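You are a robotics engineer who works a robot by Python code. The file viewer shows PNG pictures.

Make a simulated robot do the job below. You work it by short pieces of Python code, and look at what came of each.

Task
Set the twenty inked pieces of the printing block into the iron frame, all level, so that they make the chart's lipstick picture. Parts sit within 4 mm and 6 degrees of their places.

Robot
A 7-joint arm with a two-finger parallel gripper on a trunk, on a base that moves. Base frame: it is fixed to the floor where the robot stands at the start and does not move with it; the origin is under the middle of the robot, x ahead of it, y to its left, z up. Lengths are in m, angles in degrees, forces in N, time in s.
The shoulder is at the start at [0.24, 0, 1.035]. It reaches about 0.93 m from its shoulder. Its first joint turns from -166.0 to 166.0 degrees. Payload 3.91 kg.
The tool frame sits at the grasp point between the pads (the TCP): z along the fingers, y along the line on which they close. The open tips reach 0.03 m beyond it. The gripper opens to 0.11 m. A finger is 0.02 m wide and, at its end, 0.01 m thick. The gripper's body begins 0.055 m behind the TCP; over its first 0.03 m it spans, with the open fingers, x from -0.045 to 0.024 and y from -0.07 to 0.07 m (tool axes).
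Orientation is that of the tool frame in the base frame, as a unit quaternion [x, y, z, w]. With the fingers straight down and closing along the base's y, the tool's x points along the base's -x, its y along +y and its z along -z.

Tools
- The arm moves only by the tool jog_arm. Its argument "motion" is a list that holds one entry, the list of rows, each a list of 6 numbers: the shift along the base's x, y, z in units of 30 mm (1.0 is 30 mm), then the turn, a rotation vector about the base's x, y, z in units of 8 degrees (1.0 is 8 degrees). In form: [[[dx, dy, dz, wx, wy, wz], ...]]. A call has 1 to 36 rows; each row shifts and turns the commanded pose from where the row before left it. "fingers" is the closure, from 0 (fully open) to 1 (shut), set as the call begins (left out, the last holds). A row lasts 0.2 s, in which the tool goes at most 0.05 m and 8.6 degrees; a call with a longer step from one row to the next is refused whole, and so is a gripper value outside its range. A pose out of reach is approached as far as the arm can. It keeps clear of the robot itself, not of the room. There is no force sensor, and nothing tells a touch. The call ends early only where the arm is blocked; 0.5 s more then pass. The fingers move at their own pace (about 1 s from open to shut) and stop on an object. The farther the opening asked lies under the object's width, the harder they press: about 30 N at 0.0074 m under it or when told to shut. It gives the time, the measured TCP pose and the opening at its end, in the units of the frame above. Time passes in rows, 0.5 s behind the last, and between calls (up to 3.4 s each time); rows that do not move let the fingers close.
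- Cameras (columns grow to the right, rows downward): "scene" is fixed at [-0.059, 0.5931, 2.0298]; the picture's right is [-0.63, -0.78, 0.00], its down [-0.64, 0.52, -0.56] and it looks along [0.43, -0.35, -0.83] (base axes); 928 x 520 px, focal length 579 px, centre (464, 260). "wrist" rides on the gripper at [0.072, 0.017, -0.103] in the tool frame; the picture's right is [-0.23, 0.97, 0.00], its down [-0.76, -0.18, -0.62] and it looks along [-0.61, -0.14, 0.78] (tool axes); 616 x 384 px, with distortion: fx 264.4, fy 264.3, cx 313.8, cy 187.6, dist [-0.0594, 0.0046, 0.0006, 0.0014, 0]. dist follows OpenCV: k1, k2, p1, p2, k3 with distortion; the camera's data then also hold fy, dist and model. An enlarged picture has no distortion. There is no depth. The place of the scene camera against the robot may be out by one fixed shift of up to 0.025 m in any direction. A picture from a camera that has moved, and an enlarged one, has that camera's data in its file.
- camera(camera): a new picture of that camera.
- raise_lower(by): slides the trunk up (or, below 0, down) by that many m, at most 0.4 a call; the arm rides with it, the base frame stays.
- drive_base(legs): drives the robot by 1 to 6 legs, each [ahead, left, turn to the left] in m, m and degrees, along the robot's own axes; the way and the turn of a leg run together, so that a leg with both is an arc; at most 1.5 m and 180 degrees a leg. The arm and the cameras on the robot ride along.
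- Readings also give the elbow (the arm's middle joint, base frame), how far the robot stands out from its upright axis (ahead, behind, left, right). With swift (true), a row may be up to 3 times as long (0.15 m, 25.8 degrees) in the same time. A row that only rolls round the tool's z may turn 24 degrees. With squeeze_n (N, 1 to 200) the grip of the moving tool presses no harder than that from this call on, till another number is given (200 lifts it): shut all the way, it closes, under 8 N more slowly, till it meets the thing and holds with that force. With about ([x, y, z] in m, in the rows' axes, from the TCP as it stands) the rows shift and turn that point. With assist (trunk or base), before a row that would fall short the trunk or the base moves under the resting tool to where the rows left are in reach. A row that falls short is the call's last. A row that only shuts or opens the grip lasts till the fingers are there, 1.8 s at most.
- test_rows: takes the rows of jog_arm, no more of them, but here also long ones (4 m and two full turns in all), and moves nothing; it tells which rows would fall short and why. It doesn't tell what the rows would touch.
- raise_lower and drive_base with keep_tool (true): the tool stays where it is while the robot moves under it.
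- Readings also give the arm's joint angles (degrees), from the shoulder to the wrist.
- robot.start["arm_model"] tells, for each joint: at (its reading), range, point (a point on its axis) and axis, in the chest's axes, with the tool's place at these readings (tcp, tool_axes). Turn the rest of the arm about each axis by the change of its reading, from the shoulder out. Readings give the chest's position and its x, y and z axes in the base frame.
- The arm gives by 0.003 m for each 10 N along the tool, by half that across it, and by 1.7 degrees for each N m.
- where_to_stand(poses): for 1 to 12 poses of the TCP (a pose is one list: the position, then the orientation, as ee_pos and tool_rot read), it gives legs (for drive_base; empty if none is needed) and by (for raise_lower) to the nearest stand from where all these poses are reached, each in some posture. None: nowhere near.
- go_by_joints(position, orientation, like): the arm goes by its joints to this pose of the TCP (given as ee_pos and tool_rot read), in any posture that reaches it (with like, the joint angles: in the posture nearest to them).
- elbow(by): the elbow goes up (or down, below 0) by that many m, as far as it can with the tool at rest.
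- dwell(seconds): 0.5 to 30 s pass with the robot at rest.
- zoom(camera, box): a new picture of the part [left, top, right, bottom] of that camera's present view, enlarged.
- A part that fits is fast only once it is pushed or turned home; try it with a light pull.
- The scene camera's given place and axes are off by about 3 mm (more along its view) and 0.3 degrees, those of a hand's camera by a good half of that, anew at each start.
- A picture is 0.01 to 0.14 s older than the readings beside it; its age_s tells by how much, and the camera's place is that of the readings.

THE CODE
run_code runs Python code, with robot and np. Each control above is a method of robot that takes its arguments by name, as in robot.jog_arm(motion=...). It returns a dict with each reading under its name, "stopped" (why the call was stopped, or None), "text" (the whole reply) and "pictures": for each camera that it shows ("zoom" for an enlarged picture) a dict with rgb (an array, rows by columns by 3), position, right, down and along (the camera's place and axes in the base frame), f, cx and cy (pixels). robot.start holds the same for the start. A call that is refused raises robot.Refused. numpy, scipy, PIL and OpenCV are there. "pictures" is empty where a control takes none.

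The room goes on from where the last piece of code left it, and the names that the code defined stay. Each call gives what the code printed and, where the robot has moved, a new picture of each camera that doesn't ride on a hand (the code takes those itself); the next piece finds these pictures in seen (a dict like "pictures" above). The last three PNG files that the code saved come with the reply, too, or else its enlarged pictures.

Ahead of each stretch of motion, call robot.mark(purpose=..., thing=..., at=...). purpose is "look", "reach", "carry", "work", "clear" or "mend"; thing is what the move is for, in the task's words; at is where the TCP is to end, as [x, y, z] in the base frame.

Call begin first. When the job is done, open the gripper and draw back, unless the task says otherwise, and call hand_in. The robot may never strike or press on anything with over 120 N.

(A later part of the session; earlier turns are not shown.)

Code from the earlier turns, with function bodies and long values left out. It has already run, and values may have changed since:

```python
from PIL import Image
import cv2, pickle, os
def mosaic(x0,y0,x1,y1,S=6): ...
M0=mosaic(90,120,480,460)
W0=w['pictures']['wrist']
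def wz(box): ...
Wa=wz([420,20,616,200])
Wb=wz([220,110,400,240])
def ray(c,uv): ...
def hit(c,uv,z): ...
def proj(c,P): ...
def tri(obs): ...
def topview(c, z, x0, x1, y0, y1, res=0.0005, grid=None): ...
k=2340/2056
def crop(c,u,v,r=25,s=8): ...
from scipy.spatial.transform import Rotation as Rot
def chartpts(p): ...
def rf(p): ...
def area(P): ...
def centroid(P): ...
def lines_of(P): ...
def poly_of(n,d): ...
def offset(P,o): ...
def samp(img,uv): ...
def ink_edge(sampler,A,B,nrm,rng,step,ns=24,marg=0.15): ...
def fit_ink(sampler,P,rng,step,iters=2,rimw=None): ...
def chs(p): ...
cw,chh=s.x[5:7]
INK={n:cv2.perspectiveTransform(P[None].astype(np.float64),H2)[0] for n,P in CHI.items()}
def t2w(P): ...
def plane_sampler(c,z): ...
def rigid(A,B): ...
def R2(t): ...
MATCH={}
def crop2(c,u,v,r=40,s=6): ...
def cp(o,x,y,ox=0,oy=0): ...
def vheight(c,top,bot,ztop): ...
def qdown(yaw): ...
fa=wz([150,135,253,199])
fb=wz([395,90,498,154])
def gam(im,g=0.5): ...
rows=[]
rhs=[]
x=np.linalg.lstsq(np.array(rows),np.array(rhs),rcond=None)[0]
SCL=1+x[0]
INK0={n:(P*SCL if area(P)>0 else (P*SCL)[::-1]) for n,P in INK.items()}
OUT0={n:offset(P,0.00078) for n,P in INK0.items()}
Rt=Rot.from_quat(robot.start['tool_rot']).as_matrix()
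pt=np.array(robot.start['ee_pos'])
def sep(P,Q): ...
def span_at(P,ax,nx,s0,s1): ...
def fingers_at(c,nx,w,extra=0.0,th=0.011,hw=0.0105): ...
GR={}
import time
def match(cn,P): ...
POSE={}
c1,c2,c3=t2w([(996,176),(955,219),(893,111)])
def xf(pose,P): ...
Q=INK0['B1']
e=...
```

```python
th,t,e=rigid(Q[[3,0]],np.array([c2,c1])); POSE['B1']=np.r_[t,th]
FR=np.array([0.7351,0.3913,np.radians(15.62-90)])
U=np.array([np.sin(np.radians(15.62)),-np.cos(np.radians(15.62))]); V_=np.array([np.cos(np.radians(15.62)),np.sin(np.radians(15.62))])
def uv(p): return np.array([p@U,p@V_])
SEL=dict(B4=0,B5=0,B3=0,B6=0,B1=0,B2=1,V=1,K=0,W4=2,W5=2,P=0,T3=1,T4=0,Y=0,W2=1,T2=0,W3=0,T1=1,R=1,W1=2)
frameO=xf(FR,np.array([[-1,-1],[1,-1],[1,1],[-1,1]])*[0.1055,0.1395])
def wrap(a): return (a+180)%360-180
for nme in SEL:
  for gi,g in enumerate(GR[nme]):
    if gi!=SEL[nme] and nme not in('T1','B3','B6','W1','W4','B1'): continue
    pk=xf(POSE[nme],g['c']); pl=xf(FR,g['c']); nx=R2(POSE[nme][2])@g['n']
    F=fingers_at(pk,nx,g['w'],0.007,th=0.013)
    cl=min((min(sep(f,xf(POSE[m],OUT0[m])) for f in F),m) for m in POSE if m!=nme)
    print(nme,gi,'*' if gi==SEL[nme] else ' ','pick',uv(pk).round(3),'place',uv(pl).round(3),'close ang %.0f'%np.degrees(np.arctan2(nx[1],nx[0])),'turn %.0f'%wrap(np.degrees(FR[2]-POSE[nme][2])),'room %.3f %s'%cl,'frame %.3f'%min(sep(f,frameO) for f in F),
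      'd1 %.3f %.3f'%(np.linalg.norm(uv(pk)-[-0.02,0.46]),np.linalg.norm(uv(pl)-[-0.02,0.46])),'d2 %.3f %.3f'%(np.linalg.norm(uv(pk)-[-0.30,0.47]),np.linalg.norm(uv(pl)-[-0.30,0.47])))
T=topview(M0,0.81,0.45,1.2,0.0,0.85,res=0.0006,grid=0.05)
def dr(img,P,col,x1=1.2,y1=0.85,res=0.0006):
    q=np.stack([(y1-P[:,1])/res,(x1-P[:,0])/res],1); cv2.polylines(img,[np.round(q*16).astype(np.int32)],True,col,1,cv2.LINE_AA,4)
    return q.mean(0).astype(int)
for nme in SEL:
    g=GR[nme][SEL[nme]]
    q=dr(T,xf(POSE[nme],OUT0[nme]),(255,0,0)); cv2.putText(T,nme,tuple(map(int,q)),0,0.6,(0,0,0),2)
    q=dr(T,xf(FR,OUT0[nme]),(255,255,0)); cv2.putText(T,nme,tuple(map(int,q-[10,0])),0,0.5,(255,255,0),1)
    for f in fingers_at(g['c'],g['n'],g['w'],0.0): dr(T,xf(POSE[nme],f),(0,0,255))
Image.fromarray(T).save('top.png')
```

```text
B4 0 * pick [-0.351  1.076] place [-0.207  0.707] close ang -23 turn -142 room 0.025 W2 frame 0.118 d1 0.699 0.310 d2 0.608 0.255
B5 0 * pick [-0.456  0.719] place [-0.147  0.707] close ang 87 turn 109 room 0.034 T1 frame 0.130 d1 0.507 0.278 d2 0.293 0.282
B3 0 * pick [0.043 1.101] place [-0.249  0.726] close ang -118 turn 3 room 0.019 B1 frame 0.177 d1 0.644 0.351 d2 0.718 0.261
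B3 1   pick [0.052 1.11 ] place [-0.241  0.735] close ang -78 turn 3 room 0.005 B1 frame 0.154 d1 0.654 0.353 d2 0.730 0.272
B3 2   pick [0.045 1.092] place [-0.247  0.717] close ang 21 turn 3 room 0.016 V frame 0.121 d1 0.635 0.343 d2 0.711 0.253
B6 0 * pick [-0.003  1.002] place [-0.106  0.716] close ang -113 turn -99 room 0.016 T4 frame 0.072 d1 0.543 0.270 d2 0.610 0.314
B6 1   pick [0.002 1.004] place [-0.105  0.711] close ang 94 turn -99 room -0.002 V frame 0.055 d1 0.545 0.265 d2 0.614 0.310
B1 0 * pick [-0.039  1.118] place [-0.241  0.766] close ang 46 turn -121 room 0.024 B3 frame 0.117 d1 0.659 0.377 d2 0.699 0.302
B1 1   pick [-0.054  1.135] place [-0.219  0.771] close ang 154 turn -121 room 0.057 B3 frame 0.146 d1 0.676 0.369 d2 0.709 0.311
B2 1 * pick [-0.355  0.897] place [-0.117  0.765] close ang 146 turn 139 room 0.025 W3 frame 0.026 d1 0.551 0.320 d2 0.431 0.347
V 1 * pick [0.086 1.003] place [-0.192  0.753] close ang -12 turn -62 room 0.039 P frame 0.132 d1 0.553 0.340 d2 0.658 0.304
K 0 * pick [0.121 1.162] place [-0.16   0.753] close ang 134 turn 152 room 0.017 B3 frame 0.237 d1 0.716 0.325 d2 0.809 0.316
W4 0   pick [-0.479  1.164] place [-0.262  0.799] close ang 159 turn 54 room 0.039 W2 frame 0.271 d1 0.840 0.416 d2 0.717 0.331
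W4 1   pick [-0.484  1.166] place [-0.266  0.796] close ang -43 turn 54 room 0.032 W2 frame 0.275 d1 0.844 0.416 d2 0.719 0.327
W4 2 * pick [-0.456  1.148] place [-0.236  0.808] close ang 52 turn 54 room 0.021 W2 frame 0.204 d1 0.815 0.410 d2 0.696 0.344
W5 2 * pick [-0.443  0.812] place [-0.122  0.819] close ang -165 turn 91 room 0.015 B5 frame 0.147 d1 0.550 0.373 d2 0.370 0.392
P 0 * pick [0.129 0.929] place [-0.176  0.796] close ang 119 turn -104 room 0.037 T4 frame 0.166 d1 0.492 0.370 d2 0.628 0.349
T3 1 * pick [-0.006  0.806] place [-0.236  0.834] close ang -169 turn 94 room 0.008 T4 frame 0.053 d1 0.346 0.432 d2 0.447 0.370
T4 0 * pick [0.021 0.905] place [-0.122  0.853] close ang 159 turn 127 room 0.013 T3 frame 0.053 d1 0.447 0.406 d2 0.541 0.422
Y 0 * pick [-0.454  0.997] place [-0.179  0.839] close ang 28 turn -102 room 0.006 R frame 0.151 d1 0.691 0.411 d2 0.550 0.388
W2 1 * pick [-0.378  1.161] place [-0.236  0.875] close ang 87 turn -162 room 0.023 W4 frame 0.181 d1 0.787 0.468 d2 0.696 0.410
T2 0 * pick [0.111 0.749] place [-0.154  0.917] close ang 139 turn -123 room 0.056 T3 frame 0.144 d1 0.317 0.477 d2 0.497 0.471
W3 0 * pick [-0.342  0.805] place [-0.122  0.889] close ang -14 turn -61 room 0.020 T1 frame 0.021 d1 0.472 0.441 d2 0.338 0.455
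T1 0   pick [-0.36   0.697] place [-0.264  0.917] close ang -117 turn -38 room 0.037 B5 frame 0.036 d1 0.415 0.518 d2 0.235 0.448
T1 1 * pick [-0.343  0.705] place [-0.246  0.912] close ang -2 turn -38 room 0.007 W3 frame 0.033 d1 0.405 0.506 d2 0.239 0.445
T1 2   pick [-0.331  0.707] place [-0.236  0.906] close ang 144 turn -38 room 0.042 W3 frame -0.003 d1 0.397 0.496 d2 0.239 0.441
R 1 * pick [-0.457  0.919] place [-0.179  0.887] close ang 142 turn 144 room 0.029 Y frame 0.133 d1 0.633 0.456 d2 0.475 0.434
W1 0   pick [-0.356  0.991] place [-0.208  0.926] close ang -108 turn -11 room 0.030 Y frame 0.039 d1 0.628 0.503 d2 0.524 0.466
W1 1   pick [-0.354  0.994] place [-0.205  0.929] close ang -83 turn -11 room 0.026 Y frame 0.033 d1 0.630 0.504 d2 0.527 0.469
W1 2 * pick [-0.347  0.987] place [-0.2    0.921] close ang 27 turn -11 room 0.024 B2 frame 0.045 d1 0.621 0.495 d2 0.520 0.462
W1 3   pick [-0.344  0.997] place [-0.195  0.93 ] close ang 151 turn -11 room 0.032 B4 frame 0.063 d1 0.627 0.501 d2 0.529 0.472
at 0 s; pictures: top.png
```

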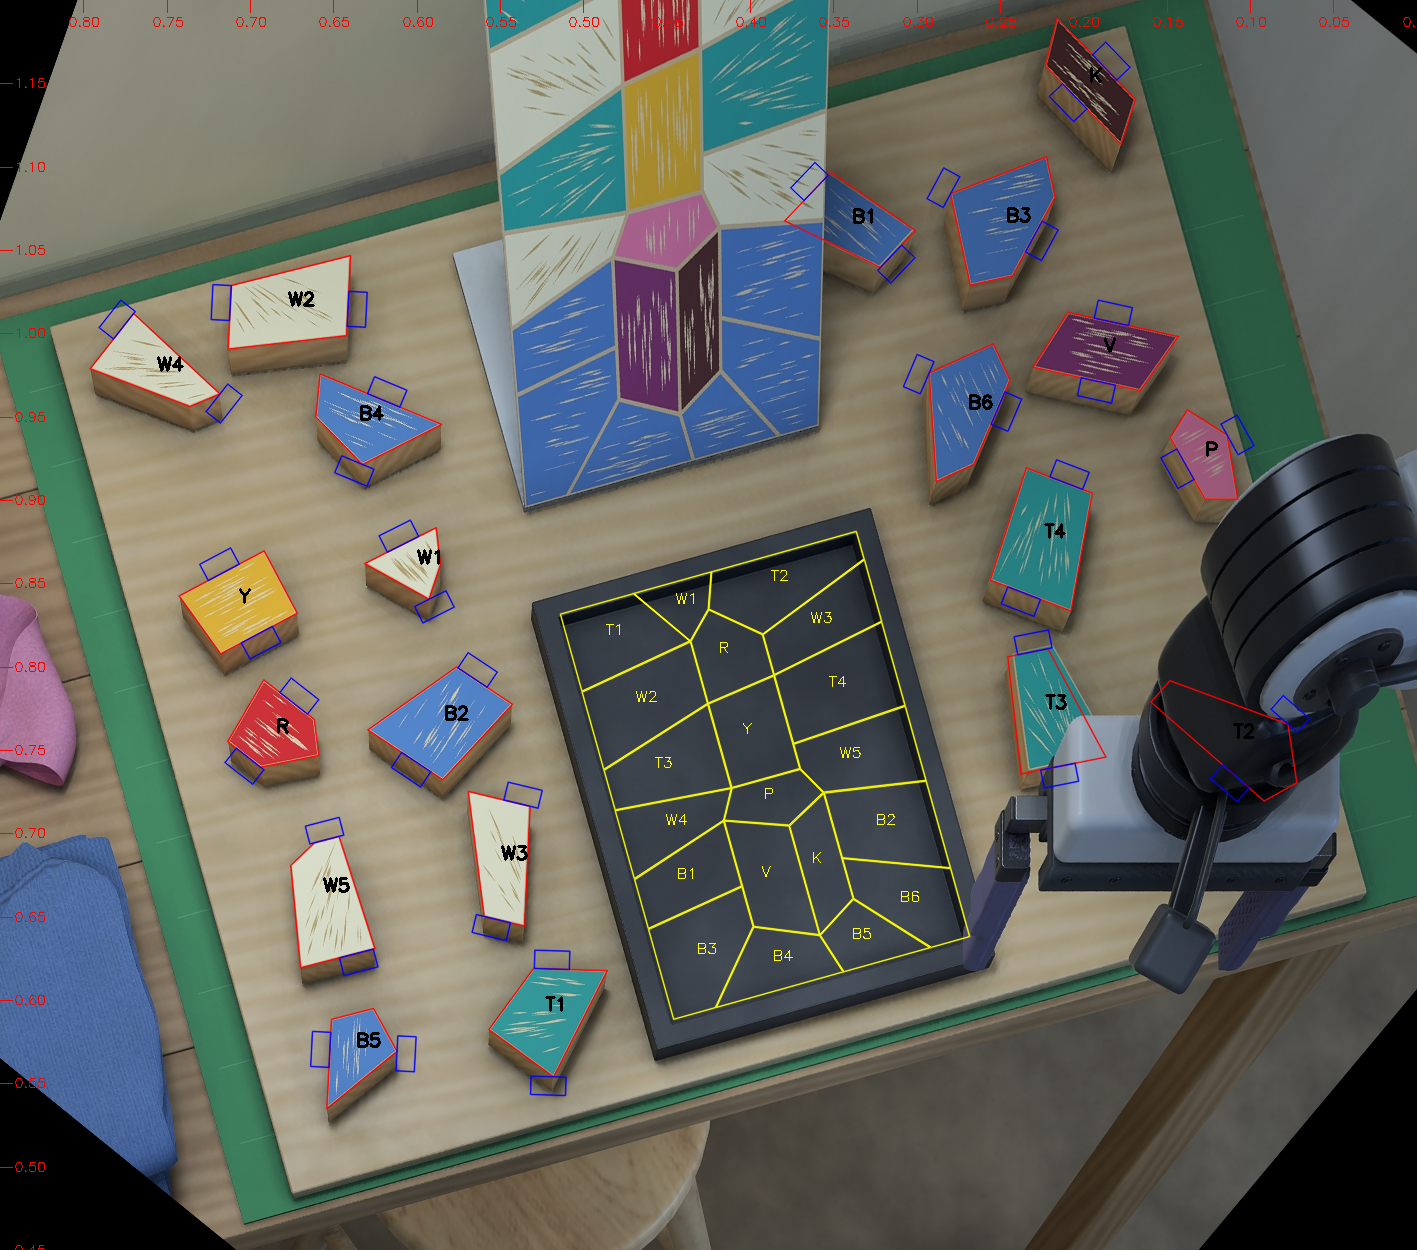

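```python
a=robot.zoom(camera='scene',box=[290,60,560,240])['pictures']['zoom']
Image.fromarray(gam(a['rgb'],0.7)).save('a.png'); A_wall=a
def wtiles(S=3,y1=256,x0=0,x1=616,y0=0):
    bw,bh=616/S,384/S; out=[]
    nx=int(np.ceil((x1-x0-bw)/(bw*0.85)))+1; ny=int(np.ceil((y1-y0-bh)/(bh*0.85)))+1
    for y in np.linspace(y0,y1-bh,ny):
        for x in np.linspace(x0,x1-bw,nx):
            out.append(wz([x,y,min(x+bw,616),min(y+bh,384)]))
    return out
t0=time.time(); TL0=wtiles(4); print(len(TL0),time.time()-t0)
R0=robot.start
tgt=-0.11*U+0.18*V_; hd=np.radians(15.6)
leg=R2(-hd/2)@tgt/np.sinc(hd/2/np.pi); print(tgt,leg)
end=tgt+R2(hd)@np.array([0.4792,0.2815])
robot.mark(purpose='reach',thing='inked pieces',at=[float(end[0]),float(end[1]),1.109])
r=robot.drive_base(legs=[[float(leg[0]),float(leg[1]),15.6]]); print(r['text']); R1=r
w=robot.camera(camera='wrist'); Image.fromarray(w['pictures']['wrist']['rgb']).save('w.png'); print(w['text'])
TL1=wtiles(4)
print({a:b for a,b in TL1[0].items() if a!='rgb'})
```

```text
15 13.957688808441162
[0.14373419 0.15440363] [0.163865   0.13388125]
t: 2.0
ee_pos: [0.5281, 0.5584, 1.1079]
tool_rot: [-0.136, 0.991, 0.0, -0.001]
gripper_width: 0.1099
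joint angles: [13.9, 113.1, -59.9, 111.7, -56.1, 106.5, -70.9]
elbow: [0.6968, 0.262, 1.1931]
trunk travel left (down, up): [-0.55, 0.132]
robot x, y, heading: [0.1441, 0.1626, 15.6]
stands out: [0.636, 0.34, 0.352, 0.34]
chest position: [0.277, 0.195, 1.0349]
chest axes: [[0.963, 0.2696, -0.0002], [-0.2696, 0.963, -0.0001], [0.0002, 0.0002, 1.0]]
taken
{'position': array([0.4525, 0.5559, 1.2117]), 'right': array([-0.0418,  0.9992,  0.0013]), 'down': array([0.7816, 0.032 , 0.6229]), 'along': array([ 0.6223,  0.027 , -0.7822]), 'f': 837.7, 'cx': 1139.4, 'cy': 683.0, 'age_s': 0.019}
at 2 s; pictures: scene, a.png, w.png
```

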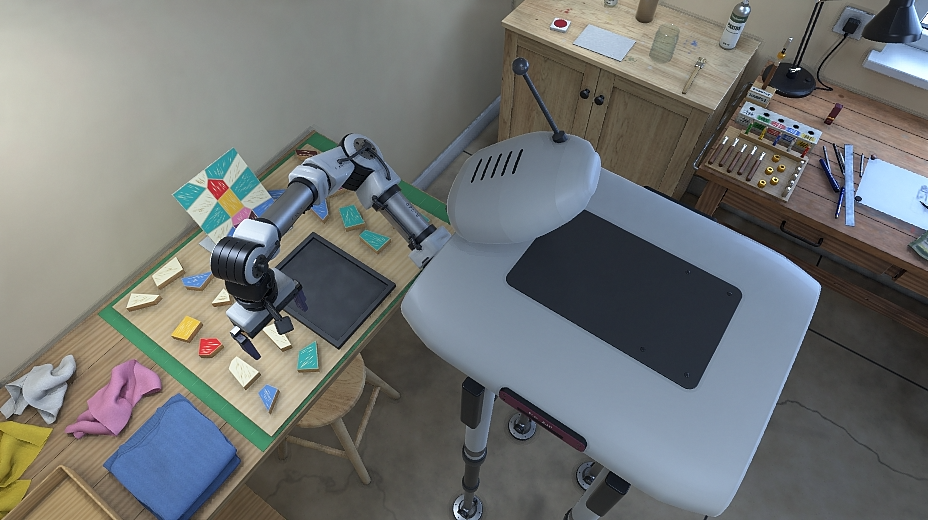

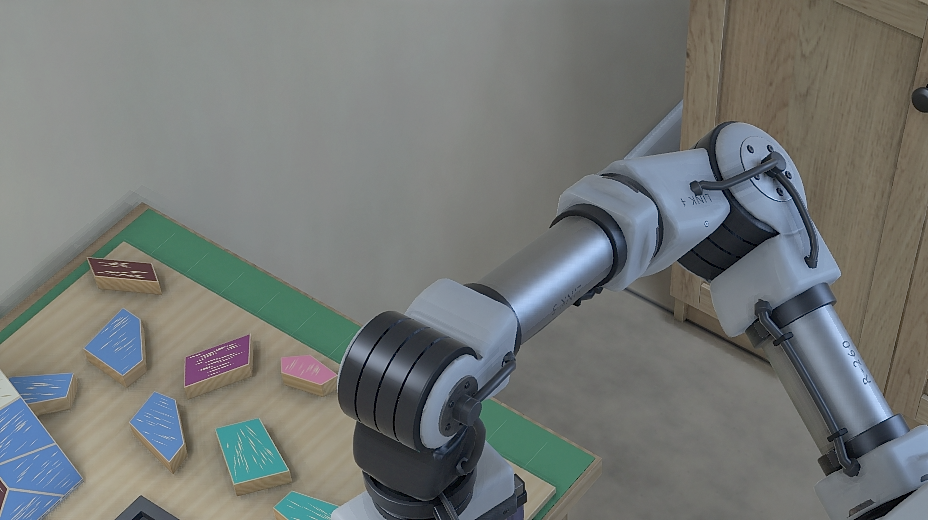

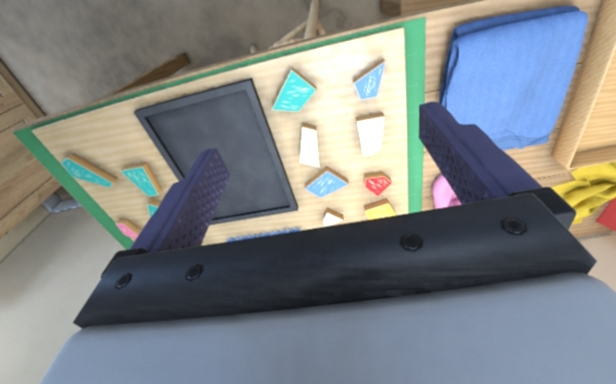

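```python
M1=mosaic(230,200,480,420)
a=wz([285,110,388,174]); b=wz([225,70,328,134]); c=wz([290,160,393,224]); d=wz([120,90,223,154])
Image.fromarray(np.vstack([np.hstack([a['rgb'],b['rgb']]),np.hstack([c['rgb'],d['rgb']])])).save('a.png')
SC1=seen['scene']
for uvp,z in (((425,190),0.0),((498,118),0.0),((415,183),0.08),((497,98),0.08)):
    p=hit(SC1,np.array(uvp),z); print(p,uv(p[:2]))
print(uv(hit(A_wall,np.array((143,203)),0.783)[:2]),uv(hit(A_wall,np.array((0,305)),0.783)[:2]))
a=robot.zoom(camera='scene',box=[400,80,560,200])['pictures']['zoom']; A_wall2=a
Image.fromarray(gam(a['rgb'],0.7)).save('b.png')
```

```text
[ 1.41097052 -0.36920946  0.        ] [0.73548635 1.25944959]
[ 1.55975092 -0.94168261  0.        ] [1.3268773  1.24859349]
[ 1.41372418 -0.32125715  0.08      ] [0.69004642 1.275013  ]
[ 1.60774522 -0.97154885  0.08      ] [1.36856329 1.28677363]
[0.21895885 1.23519284] [0.02905772 1.25143534]
at 2 s; pictures: a.png, b.png
```

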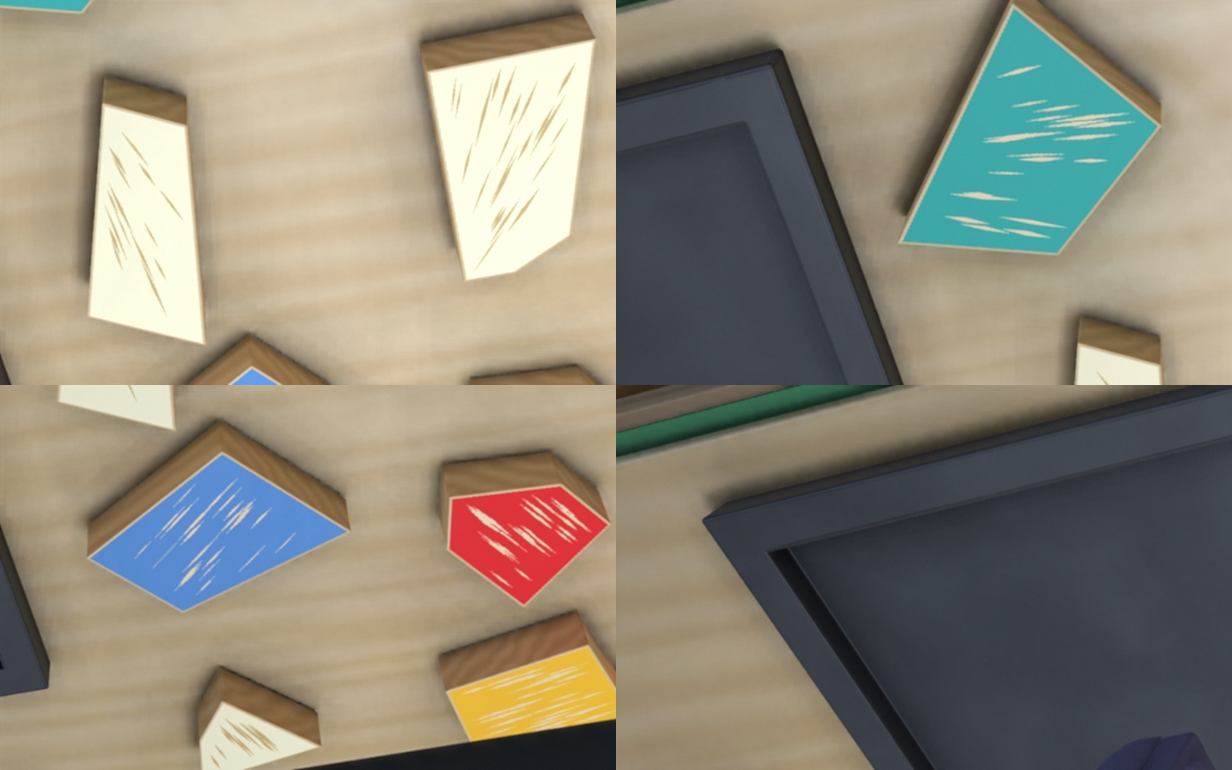

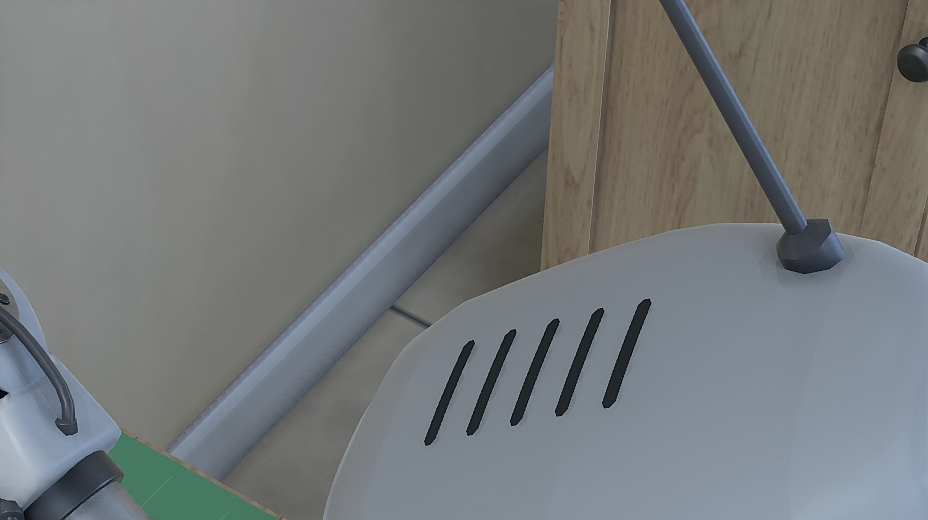

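```python
lib=r'''
import numpy as np, cv2
from scipy.ndimage import map_coordinates, gaussian_filter1d
from scipy.spatial.transform import Rotation as Rot
from scipy.optimize import least_squares
def camR(c):
    R=np.stack([c['right'],c['down'],c['along']],1); u,s,vt=np.linalg.svd(R); return u@vt
def mkview(tiles,kind,rd=None):
    v=dict(kind=kind,tiles=tiles,p0=np.array(tiles[0]['position'],float),R0=camR(tiles[0]),rd=rd,d=np.zeros(6),obs=[])
    return v
def campose(v,cal,d=None):
    d=v['d'] if d is None else d
    c=cal[v['kind']]
    p=v['p0']+v['R0']@c[:3]; R=v['R0']@Rot.from_rotvec(c[3:]).as_matrix()
    return p+d[:3],Rot.from_rotvec(d[3:]).as_matrix()@R
def nrm(pR,P):
    q=(P-pR[0])@pR[1]; return q[...,:2]/q[...,2:],q[...,2]
def tile_for(v,xy):
    best=None;bm=2
    for t in v['tiles']:
        u=xy[...,0]*t['f']+t['cx']; w=xy[...,1]*t['f']+t['cy']; h,wd=t['rgb'].shape[:2]
        m=min(u.min(),wd-u.max(),w.min(),h-w.max())
        if m>2:
            m=min(m,30)+t['f']*0.1+m*0.001
            if m>bm: bm=m;best=t
    return best
def tsamp(t,xy):
    u=(xy[...,0]*t['f']+t['cx']-0.5).astype(np.float32); w=(xy[...,1]*t['f']+t['cy']-0.5).astype(np.float32)
    if 'flt' not in t: t['flt']=t['rgb'].astype(np.float32)
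    return cv2.remap(t['flt'],u,w,cv2.INTER_CUBIC,borderMode=cv2.BORDER_REPLICATE)
def inpoly(H,xy,m):
    E=np.roll(H,-1,0)-H; L=np.linalg.norm(E,axis=1); ok=L>1e-9; E=E[ok]/L[ok,None]; Hh=H[ok]
    a=0.5*np.sum(H[:,0]*np.roll(H[:,1],-1)-H[:,1]*np.roll(H[:,0],-1))
    n=np.stack([E[:,1],-E[:,0]],1)*np.sign(a)
    return ((xy@n.T-(n*Hh).sum(1)).max(-1))<m
def hull(xy): return cv2.convexHull(xy.astype(np.float32))[:,0].astype(float)
def grip_boxes(w):
    B=[]
    for s in (1,-1):
        h=w/2
        B.append(np.array([[x*a,s*(h+y),z] for x in (1,-1) for a,ys,z in ((0.011,(0.0,0.0125),0.031),(0.012,(-0.001,0.016),0.012),(0.013,(-0.001,0.024),-0.005),(0.015,(-0.001,0.026),-0.055)) for y in ys]))
    B.append(np.array([[x,y,z] for x in (0.0255,-0.03) for y in (-0.09,0.09) for z in (-0.0535,-0.11)]))
    return B
def edge_points(v,pR,A,B,nv,rng,occ,mode,seg=0.005,marg=0.002,pol=0):
    """A,B 3d ends; nv outward unit 3d. returns normalised points, offsets, quality"""
    L=np.linalg.norm(B-A); e=(B-A)/L
    if L<2*marg+0.002: return []
    n=max(1,int(round((L-2*marg)/seg))); sl=(L-2*marg)/n; out=[]
    step=0.00004; os_=np.arange(-rng-0.0006,rng+0.0006,step)
    for k in range(n):
        ts=marg+sl*(k+np.linspace(0.03,0.97,14))
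        P=A+ts[:,None,None]*e+os_[None,:,None]*nv
        xy,zz=nrm(pR,P)
        if zz.min()<0.02: continue
        cor=xy[[0,0,-1,-1,7],[0,-1,0,-1,len(os_)//2]]
        chk=nrm(pR,A+ts[[0,7,-1],None,None]*e+np.array([-rng*0.7,0,rng*0.7])[None,:,None]*nv)[0].reshape(-1,2)
        if any(inpoly(H,chk,0.002).any() for H in occ): continue
        t=tile_for(v,cor)
        if t is None: continue
        en=xy[-1,len(os_)//2]-xy[0,len(os_)//2]; en/=np.linalg.norm(en); dn=xy[7,-1]-xy[7,0]
        mpp=(os_[-1]-os_[0])/(abs(dn[0]*en[1]-dn[1]*en[0])*t['f'])
        if mpp>0.0012: continue
        pr=tsamp(t,xy).mean(0)
        g=gaussian_filter1d(pr,max(0.5*mpp/step,1),axis=0,order=1,mode='nearest')*(mpp/step)
        if mode=='ink':
            gm=np.linalg.norm(g,axis=1)*(g.sum(1)>0); thr=max(0.45*gm.max(),4)
        elif mode=='white':
            gm=-(g[:,2]+0.5*g[:,1]); thr=max(0.12*gm.max(),3.0)
        else:
            gm=pol*g.mean(1); thr=max(0.98*gm[np.abs(os_)<rng].max(),1.0)
        pk=[i for i in range(1,len(gm)-1) if gm[i]>=thr and gm[i]>gm[i-1] and gm[i]>=gm[i+1] and abs(os_[i])<rng]
        if not pk: continue
        i=pk[0]; den=gm[i-1]-2*gm[i]+gm[i+1]; o=os_[i]+step*0.5*(gm[i-1]-gm[i+1])/den
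        x,_=nrm(pR,A+ts.mean()*e+o*nv)
        out.append((x,o,gm[i],mpp,ts.mean()))
    return out
'''
open('lib.py','w').write(lib); exec(lib)
CAL=dict(scene=np.zeros(6),wrist=np.zeros(6))
Rt0=Rot.from_quat([0,1,0,0]).as_matrix()
MR=Rt0.T@camR(W0); MP=np.array([0.0732,0.0178,-0.1038])   # given camera in tool frame
def grip_occ(v):
    if v['kind']!='wrist': return []
    out=[]
    for Bx in grip_boxes(v['rd']['gripper_width']):
        q=(Bx-MP)@MR; q[:,2]=np.maximum(q[:,2],0.003); out.append(hull(q[:,:2]/q[:,2:]))
    return out
def wmos(v,f=500):
    W,H=1400,620; cx,cy=715,440
    acc=np.zeros((H,W,3),np.float32); cnt=np.zeros((H,W),np.float32)
    for t in v['tiles']:
        k=f/t['f']; M=np.array([[k,0,cx-k*t['cx']+0.5*k-0.5],[0,k,cy-k*t['cy']+0.5*k-0.5]])
        m=np.zeros(t['rgb'].shape[:2],np.uint8); m[1:-1,1:-1]=1; m=cv2.distanceTransform(m,cv2.DIST_L1,3)
        m=cv2.warpAffine(m,M,(W,H)); src=cv2.GaussianBlur(t['rgb'].astype(np.float32),(0,0),max(0.3,0.4/k))
        acc+=cv2.warpAffine(src,M,(W,H))*m[...,None]; cnt+=m
    return (acc/np.maximum(cnt,1e-6)[...,None]).astype(np.uint8),(f,cx,cy)
def pl(img,K,xy,col,closed=True):
    q=np.clip(xy*K[0]+[K[1]-0.5,K[2]-0.5],-2e4,2e4); cv2.polylines(img,[np.round(q*16).astype(np.int32)],closed,col,1,cv2.LINE_AA,4)
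VW0=mkview(TL0,'wrist',R0); VW1=mkview(TL1+[a_ for a_ in (b,c,d)],'wrist',R1); VS0=mkview([M0],'scene'); VS1=mkview([M1],'scene')
def P3(P,z): return np.c_[P,np.full(len(P),z)]
ims=[]
for v in (VW0,VW1):
    img,K=wmos(v)
    for H in grip_occ(v): pl(img,K,H,(255,255,0))
    for n in POSE:
        xy,zz=nrm(campose(v,CAL),P3(xf(POSE[n],OUT0[n]),0.81))
        if zz.min()>0.05: pl(img,K,xy,(255,0,0))
    ims.append(img)
Image.fromarray(np.vstack(ims)).save('a.png')
```

```text
at 2 s; pictures: a.png
```

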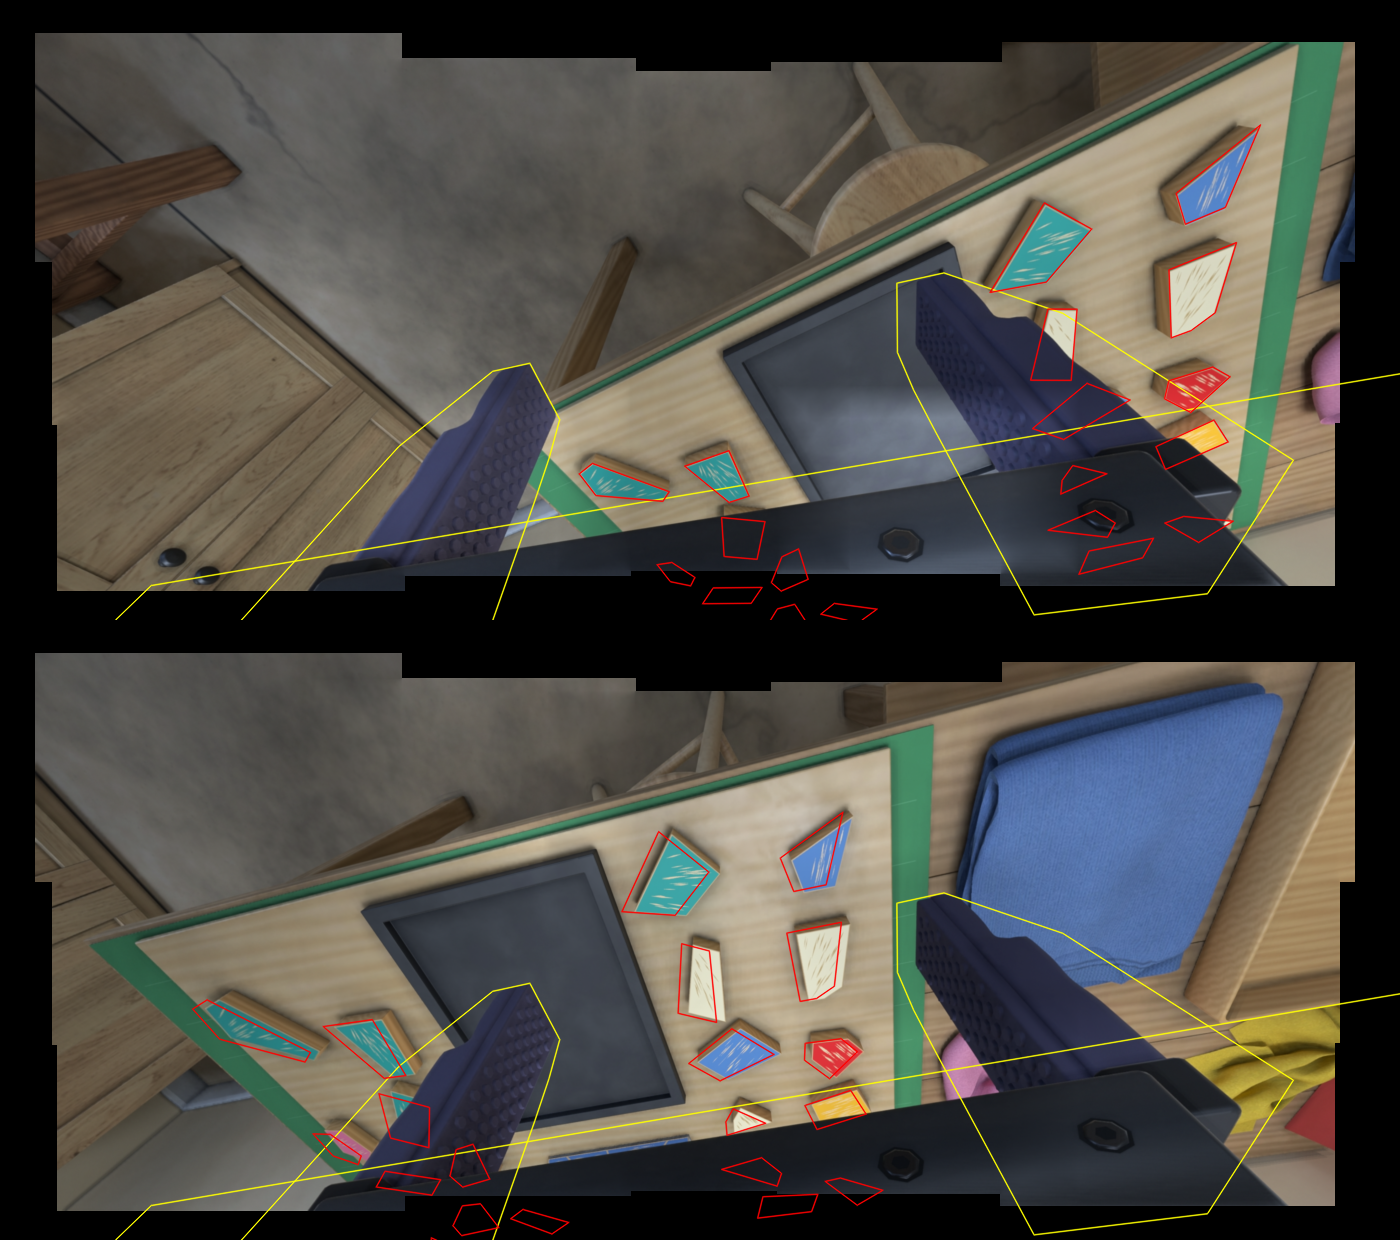

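```python
def line_mask():
    p=(np.array([330,565.])-[715,440])/500; q=(np.array([1145,449.])-[715,440])/500; e=(q-p)/np.linalg.norm(q-p)
    return np.array([p-3*e,q+3*e,q+3*e+[0,5],p-3*e+[0,5]])
def grip_occ(v):
    if v['kind']!='wrist': return []
    out=[line_mask()]
    for Bx in grip_boxes(v['rd']['gripper_width'])[:2]:
        Bx=np.vstack([Bx,Bx+[0,FOFF[0],0]]) if Bx[0,1]>0 else np.vstack([Bx,Bx+[0,FOFF[1],0]])
        q=(Bx-MP)@MR; q[:,2]=np.maximum(q[:,2],0.003); out.append(hull(q[:,:2]/q[:,2:]))
    return out
FOFF=[0.004,0.0]
def tn(t,uvs): return (np.array(uvs,float)-[t['cx'],t['cy']])/t['f']
pts=[]  # (view, piece, vertex, xy)
def addpts(v,n,xy):
    pr,_=nrm(campose(v,CAL),P3(xf(POSE[n],OUT0[n]),0.81))
    for x in xy:
        i=np.argmin(np.linalg.norm((pr-pr.mean(0))-(x-xy.mean(0)),axis=1)); pts.append((v,n,i,x))
addpts(VW1,'T1',tn(b,[(398,4),(545,125),(442,254),(283,243)]))
addpts(VW1,'B2',tn(c,[(222,67),(350,145),(184,227),(88,173)]))
addpts(VW1,'R',tn(c,[(451,112),(561,99),(609,138),(524,221),(448,164)]))
addpts(VW0,'T1',tn(Wa,[(257,121),(302,147),(259,200),(203,209)]))
addpts(VW0,'B5',tn(Wa,[(472,44),(390,110),(399,141),(438,124)]))
addpts(VW0,'T3',tn(Wb,[(276,271),(340,248),(371,317),(342,325)]))
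addpts(VW0,'T2',tn(Wb,[(112,284),(132,267),(246,311),(237,323),(138,315)]))
for n in MATCH:
    pr,_=nrm(campose(VS0,CAL),P3(xf(POSE[n],OUT0[n]),0.81))
    for i,x in enumerate(pr): pts.append((VS0,n,i,x))
names=[n for n in POSE if n!='B1']
def unpack(x):
    cal=dict(scene=x[:6],wrist=x[6:12]); return cal,x[12],x[13],{n:x[14+3*i:17+3*i] for i,n in enumerate(names)}
def res(x):
    cal,z,sc,po=unpack(x); r=[]
    cp_={id(v):campose(v,cal) for v in (VS0,VW0,VW1)}
    for v,n,i,xy in pts:
        p,zz=nrm(cp_[id(v)],np.r_[xf(po[n],OUT0[n][i]*sc),z]); r.append((p-xy)*zz/0.0005)
    return np.r_[np.ravel(r),x[:3]/0.015,x[3:6]/0.005,x[6:9]/0.002,x[9:12]/0.003]
x0=np.r_[np.zeros(12),0.81,1,np.ravel([POSE[n] for n in names])]
s=least_squares(res,x0,x_scale=0.001); cal,z,sc,po=unpack(s.x); print(cal,z,sc,np.sqrt(np.mean(s.fun**2)), camR(M0)@cal['scene'][:3])
print(s.fun[:62].round(1))
```

```text
{'scene': array([-2.12705212e-03,  1.90004451e-03, -6.25109446e-03, -2.67942815e-03,
       -8.19824858e-04,  6.22483078e-05]), 'wrist': array([-0.00078032, -0.00036459, -0.0001974 ,  0.00229131, -0.00201269,
       -0.00354905])} 0.795596021927257 1.0082629172235371 0.5767190837370172 [-0.002588    0.00483973  0.004134  ]
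[-0.4  1.  -0.1  0.9  0.2  0.7  0.3  0.3  0.1 -0.8  0.7  0.1 -0.  -0.5
  0.  -0.4 -0.7 -0.5 -0.2 -0.9  0.9 -0.1 -0.4 -0.1 -0.7 -0.2 -0.2 -0.7
  2.7 -0.5 -0.7 -1.3 -0.5  0.4  0.8 -0.9 -1.2  1.1 -0.9  0.6  0.3  1.1
 -2.2  0.1  1.6 -0.3  1.1 -1.  -0.6  1.4 -0.4 -1.5 -0.8  0.4  1.8 -1.6
  1.2  2.1 -1.8  1.   0.6 -0.1]
at 2 s; pictures: none, as the robot has not moved
```

```python
CAL=cal
G=dict(ZB=z,sc=sc,ink=0.0,beta=-0.1,fx=0,fy=0,ft=FR[2],ai=0.0935,bi=0.128,wall=0.0125,zw=z-0.0035,zf=z-0.012,o_it=0.0002,o_is=0.0002,o_ot=-0.0002,ZF=z+0.005)
ST={}  # stay key -> pose
for n in names: ST[(n,'b')]=po[n].copy()
def remap_old(p2):  # old estimate at z=.81 -> new
    xy,_=nrm(campose(VS0,dict(scene=np.zeros(6))),P3(p2,0.81)); return backp(campose(VS0,CAL),xy,G['ZB'])[:,:2]
def backp(pR,xy,z):
    d=np.concatenate([xy,np.ones(xy.shape[:-1]+(1,))],-1)@pR[1].T; return pR[0]+d*((z-pR[0][2])/d[...,2])[...,None]
th,t,e=rigid(OUT0['B1']*sc,remap_old(xf(POSE['B1'],OUT0['B1']))); ST[('B1','b')]=np.r_[t,th]
xy,_=nrm(campose(VS0,dict(scene=np.zeros(6))),np.array([[0.7356,0.3912,0.806]])); G['fx'],G['fy']=backp(campose(VS0,CAL),xy,G['zw'])[0,:2]
RIM=0.00078; THK=0.017
LIN={n:lines_of(P) for n,P in INK0.items()}
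def inkpoly(n,g): return poly_of(LIN[n][0],LIN[n][1]*g['sc']+g['ink'])
def outpoly(n,g=None):
    g=g or G; return poly_of(LIN[n][0],LIN[n][1]*g['sc']+g['ink']+RIM)
def zof(key,g): return g['ZB'] if key[1]=='b' else g['ZF']
FN=np.array([[0,-1.],[1,0],[0,1],[-1,0]])
def fpose(g): return np.array([g['fx'],g['fy'],g['ft']])
def fedge(g,kind,i):
    h=g['bi'] if i%2==0 else g['ai']
    if kind=='if': return h,g['zf']
    if kind=='ot': return h+g['wall']+g['o_ot'],g['zw']
    return h+g['o_'+kind],g['zw']
def prism(P,z0,z1): return np.vstack([P3(P,z0),P3(P,z1)])
def addobs(v,key,i,pts,sig0,minn=2):
    if len(pts)<minn: return
    o=np.array([p[1] for p in pts]); t=np.array([p[4] for p in pts]); mpp=np.mean([p[3] for p in pts]); ok=np.ones(len(o),bool)
    if len(o)>=4:
        best=None
        for a in range(len(o)):
            for b_ in range(a+1,len(o)):
                r=o-(o[a]+(o[b_]-o[a])*(t-t[a])/(t[b_]-t[a])); c_=np.minimum(np.abs(r),0.00006+0.35*mpp).sum()
                if best is None or c_<best[0]: best=(c_,r)
        ok=np.abs(best[1])<0.00006+0.35*mpp
        if ok.sum()<max(2,0.5*len(o)): return
    xy=np.array([p[0] for p in pts])[ok]
    v['obs'].append(dict(key=key,i=i,xy=xy,mpp=mpp,sig=(sig0+0.12*mpp)*np.sqrt(max(1,len(xy)/3))))
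def measure(v,keys,rng,frame=True,extra_occ=(),white=False,frng=None):
    v['obs']=[]; pR=campose(v,CAL); occ0=grip_occ(v)+list(extra_occ)+v.get('occ',[])
    for key in keys:
        n=key[0]
        if n[0]=='W' and not white: continue
        P=xf(ST[key],inkpoly(n,G)); nn,_=lines_of(P); Q=P3(P,zof(key,G))
        if nrm(pR,Q)[1].min()<0.03: continue
        for i in range(len(P)):
            addobs(v,key,i,edge_points(v,pR,Q[i],Q[(i+1)%len(P)],np.r_[nn[i],0],rng,occ0,'white' if n[0]=='W' else 'ink',seg=0.004),0.00004)
    if frame:
        fp=fpose(G); occ=list(occ0)
        for key in keys:
            if key[1]!='b':
                xy,zz=nrm(pR,prism(offset(xf(ST[key],outpoly(key[0])),0.0003),G['ZF'],G['ZF']-THK))
                if zz.min()>0.01: occ.append(hull(xy))
        for i in range(4):
            nv=R2(fp[2])@FN[i]; ev=np.array([-nv[1],nv[0]]); hl=(G['ai'] if i%2==0 else G['bi'])-0.008
            s_=(pR[0][:2]-fp[:2])@nv-fedge(G,'if',i)[0]; slope=s_/(pR[0][2]-G['zw'])
            kinds=[]
            if slope<-0.12: kinds+=[('it',1),('if',-1)]
            if slope>0.03: kinds+=[('is',1)]
            if slope<-0.05: kinds+=[('ot',1)]
            for kd,pol in kinds:
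                h,zz=fedge(G,kd,i); c_=fp[:2]+nv*h
                addobs(v,('F',kd),i,edge_points(v,pR,np.r_[c_-ev*hl,zz],np.r_[c_+ev*hl,zz],np.r_[nv,0],frng or rng,occ,'pol',seg=0.01,pol=pol),0.00008,minn=3)
def obsres(o,pR,g,st):
    key=o['key']
    if key[0]=='F':
        h,z=fedge(g,key[1],o['i']); P=backp(pR,o['xy'],z)[:,:2]
        return (P-[g['fx'],g['fy']])@(R2(g['ft'])@FN[o['i']])-h
    p=st[key]; P=backp(pR,o['xy'],zof(key,g))[:,:2]; n,d=LIN[key[0]]
    return (P-p[:2])@(R2(p[2])@n[o['i']])-(d[o['i']]*g['sc']+g['ink']+g['beta']*o['mpp']*(key[0][0]!='W'))
from scipy.sparse import lil_matrix
GPRI=dict(ink=(0,0.0002),beta=(-0.1,0.2),o_it=(0.0002,0.0003),o_is=(0.0002,0.0003),o_ot=(-0.0002,0.00005))
def BA(views,gfree,calfree=True,keys=None,kprior=None,dsig=(0.0005,0.0015),verbose=True,gpri=None):
    global CAL
    if keys is None: keys=sorted({o['key'] for v in views for o in v['obs'] if o['key'][0]!='F'})
    wv=[v for v in views if v['kind']=='wrist']
    cen={k_:centroid(INK0[k_[0]]) for k_ in keys}
    x0=np.r_[CAL['scene'],CAL['wrist'],[G[a] for a in gfree],np.ravel([v['d'] for v in wv]),np.ravel([np.r_[xf(ST[k_],cen[k_]),ST[k_][2]] for k_ in keys])]
    o1=12+len(gfree); o2=o1+6*len(wv); gp=dict(GPRI); gp.update(gpri or {})
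    free=np.ones(len(x0),bool); free[:12]=calfree
    def un(x):
        cal=dict(scene=x[:6],wrist=x[6:12]); g=dict(G); g.update(zip(gfree,x[12:o1])); st=dict(ST)
        for i,k_ in enumerate(keys):
            q=x[o2+3*i:o2+3*i+3]; st[k_]=np.r_[q[:2]-R2(q[2])@cen[k_],q[2]]
        ds={id(v):x[o1+6*i:o1+6*i+6] for i,v in enumerate(wv)}
        return cal,g,st,ds
    def full(y): x=x0.copy(); x[free]=y; return x
    def res(y):
        x=full(y); cal,g,st,ds=un(x); r=[]
        for v in views:
            pR=campose(v,cal,ds.get(id(v)))
            for o in v['obs']:
                e=obsres(o,pR,g,st)/o['sig']; r.append(np.sign(e)*np.sqrt(4*np.log1p(e*e/4)))
        r+=[x[:3]/0.015,x[3:6]/0.005,x[6:9]/0.002,x[9:12]/0.003]
        for v in wv: r+=[ds[id(v)][:3]/dsig[0],ds[id(v)][3:]/dsig[1]]
        r.append([(g[a]-gp[a][0])/gp[a][1] if a in gp else (g[a]-G[a])/0.02 for a in gfree])
        for i,k_ in enumerate(keys):
            sg=(kprior or {}).get(k_,0.004); r.append((x[o2+3*i:o2+3*i+3]-x0[o2+3*i:o2+3*i+3])/[sg,sg,sg/0.025])
        return np.concatenate(r)
    y=x0[free].copy(); r=res(y); lam=1e-4
    for it in range(25):
        J=np.empty((len(r),len(y)))
        for j in range(len(y)):
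            y2=y.copy(); y2[j]+=1e-7; J[:,j]=(res(y2)-r)/1e-7
        Hs=J.T@J; gr=J.T@r; done=False
        for _ in range(12):
            st_=-np.linalg.solve(Hs+lam*1e-3*np.diag(np.diag(Hs)),gr); r2=res(y+st_)
            if r2@r2<=r@r: done=(r@r-r2@r2)<0.02; y=y+st_; r=r2; lam/=5; break
            lam*=8
        else: done=True
        if done: break
    sd=np.zeros(len(x0)); sd[free]=np.sqrt(np.diag(np.linalg.inv(Hs)))
    cal,g,st,ds=un(full(y)); CAL=cal; G.update(g); ST.update(st)
    for v in wv: v['d']=ds[id(v)].copy()
    for i,v in enumerate(wv): v['sd']=sd[o1+6*i:o1+6*i+6]
    SD={k_:sd[o2+3*i:o2+3*i+3] for i,k_ in enumerate(keys)}
    if verbose:
        if calfree: print('scene',(CAL['scene']*1000).round(2),'wrist',(CAL['wrist']*1000).round(2),'sd',(sd[6:12]*1000).round(2))
        if gfree: print({a:f'{G[a]*1000:.2f}+-{sd[12+i]*1000:.2f}' for i,a in enumerate(gfree)})
        for v in views:
            pR=campose(v,CAL); e=np.concatenate([obsres(o,pR,G,ST) for o in v['obs']]) if v['obs'] else np.zeros(1)
            print(v['kind'],len(v['obs']),'med/rms mm %.3f %.3f'%(np.median(np.abs(e))*1000,e.std()*1000),'d',(v['d']*1000).round(2))
    return SD
def boxocc(v,pts): return (np.array(pts,float)-[v['tiles'][0]['cx'],v['tiles'][0]['cy']])/v['tiles'][0]['f']
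VS0['occ']=[boxocc(VS0,np.array([(433,394),(756,140),(1075,558),(796,810)])*k),boxocc(VS0,np.array([(1528,340),(1720,180),(2050,0),(2050,300),(1880,720),(1600,900),(1555,880),(1508,720)])*k)]
Image.fromarray(M1['rgb']).save('a.png')
allb=[(n,'b') for n in POSE]
for rng in (0.002,0.0012):
    for v in (VS0,VW0,VW1): measure(v,allb,rng,frng=rng*1.2)
    t0=time.time(); BA([VS0,VW0,VW1],['ZB','sc','ink','beta','fx','fy','ft','ai','bi','wall','zw','zf','o_it','o_is']); print(time.time()-t0)
```

```text
scene [  1.58   4.91 -10.07  -0.2   -2.7    2.29] wrist [ 0.21 -1.83 -1.38 -1.59 -1.97 -3.24] sd [0.96 1.45 1.65 1.12 1.32 1.45]
{'ZB': '798.30+-2.12', 'sc': '1016.91+-1.99', 'ink': '0.04+-0.04', 'beta': '-326.63+-61.14', 'fx': '740.06+-0.92', 'fy': '397.19+-0.89', 'ft': '-1299.57+-1.56', 'ai': '93.99+-0.24', 'bi': '128.76+-0.29', 'wall': '14.39+-0.17', 'zw': '795.05+-2.13', 'zf': '788.20+-2.14', 'o_it': '1.24+-0.17', 'o_is': '0.20+-0.30'}
scene 65 med/rms mm 0.054 0.216 d [0. 0. 0. 0. 0. 0.]
wrist 22 med/rms mm 0.059 0.484 d [-0.    0.53  0.17 -0.02  0.71 -0.2 ]
wrist 35 med/rms mm 0.062 0.096 d [ 0.   -0.5  -0.18 -0.67 -1.11  0.53]
10.159356832504272
scene [ -0.35   2.71 -15.05  -1.18  -0.5    0.43] wrist [-0.32 -1.81 -1.46 -0.67 -0.6  -3.38] sd [0.96 1.45 1.65 1.12 1.32 1.45]
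{'ZB': '797.74+-2.12', 'sc': '1017.37+-1.98', 'ink': '0.11+-0.04', 'beta': '-415.24+-61.58', 'fx': '741.51+-0.91', 'fy': '396.43+-0.89', 'ft': '-1298.39+-1.55', 'ai': '94.67+-0.24', 'bi': '129.41+-0.29', 'wall': '14.09+-0.17', 'zw': '792.53+-2.12', 'zf': '785.13+-2.14', 'o_it': '0.90+-0.17', 'o_is': '0.20+-0.30'}
scene 63 med/rms mm 0.057 0.057 d [0. 0. 0. 0. 0. 0.]
wrist 22 med/rms mm 0.061 0.053 d [-0.16  0.5  -0.42 -0.24 -0.04 -0.11]
wrist 36 med/rms mm 0.053 0.075 d [ 0.14 -0.46  0.42 -0.42 -0.09  0.68]
1.5689129829406738
at 2 s; pictures: a.png
```

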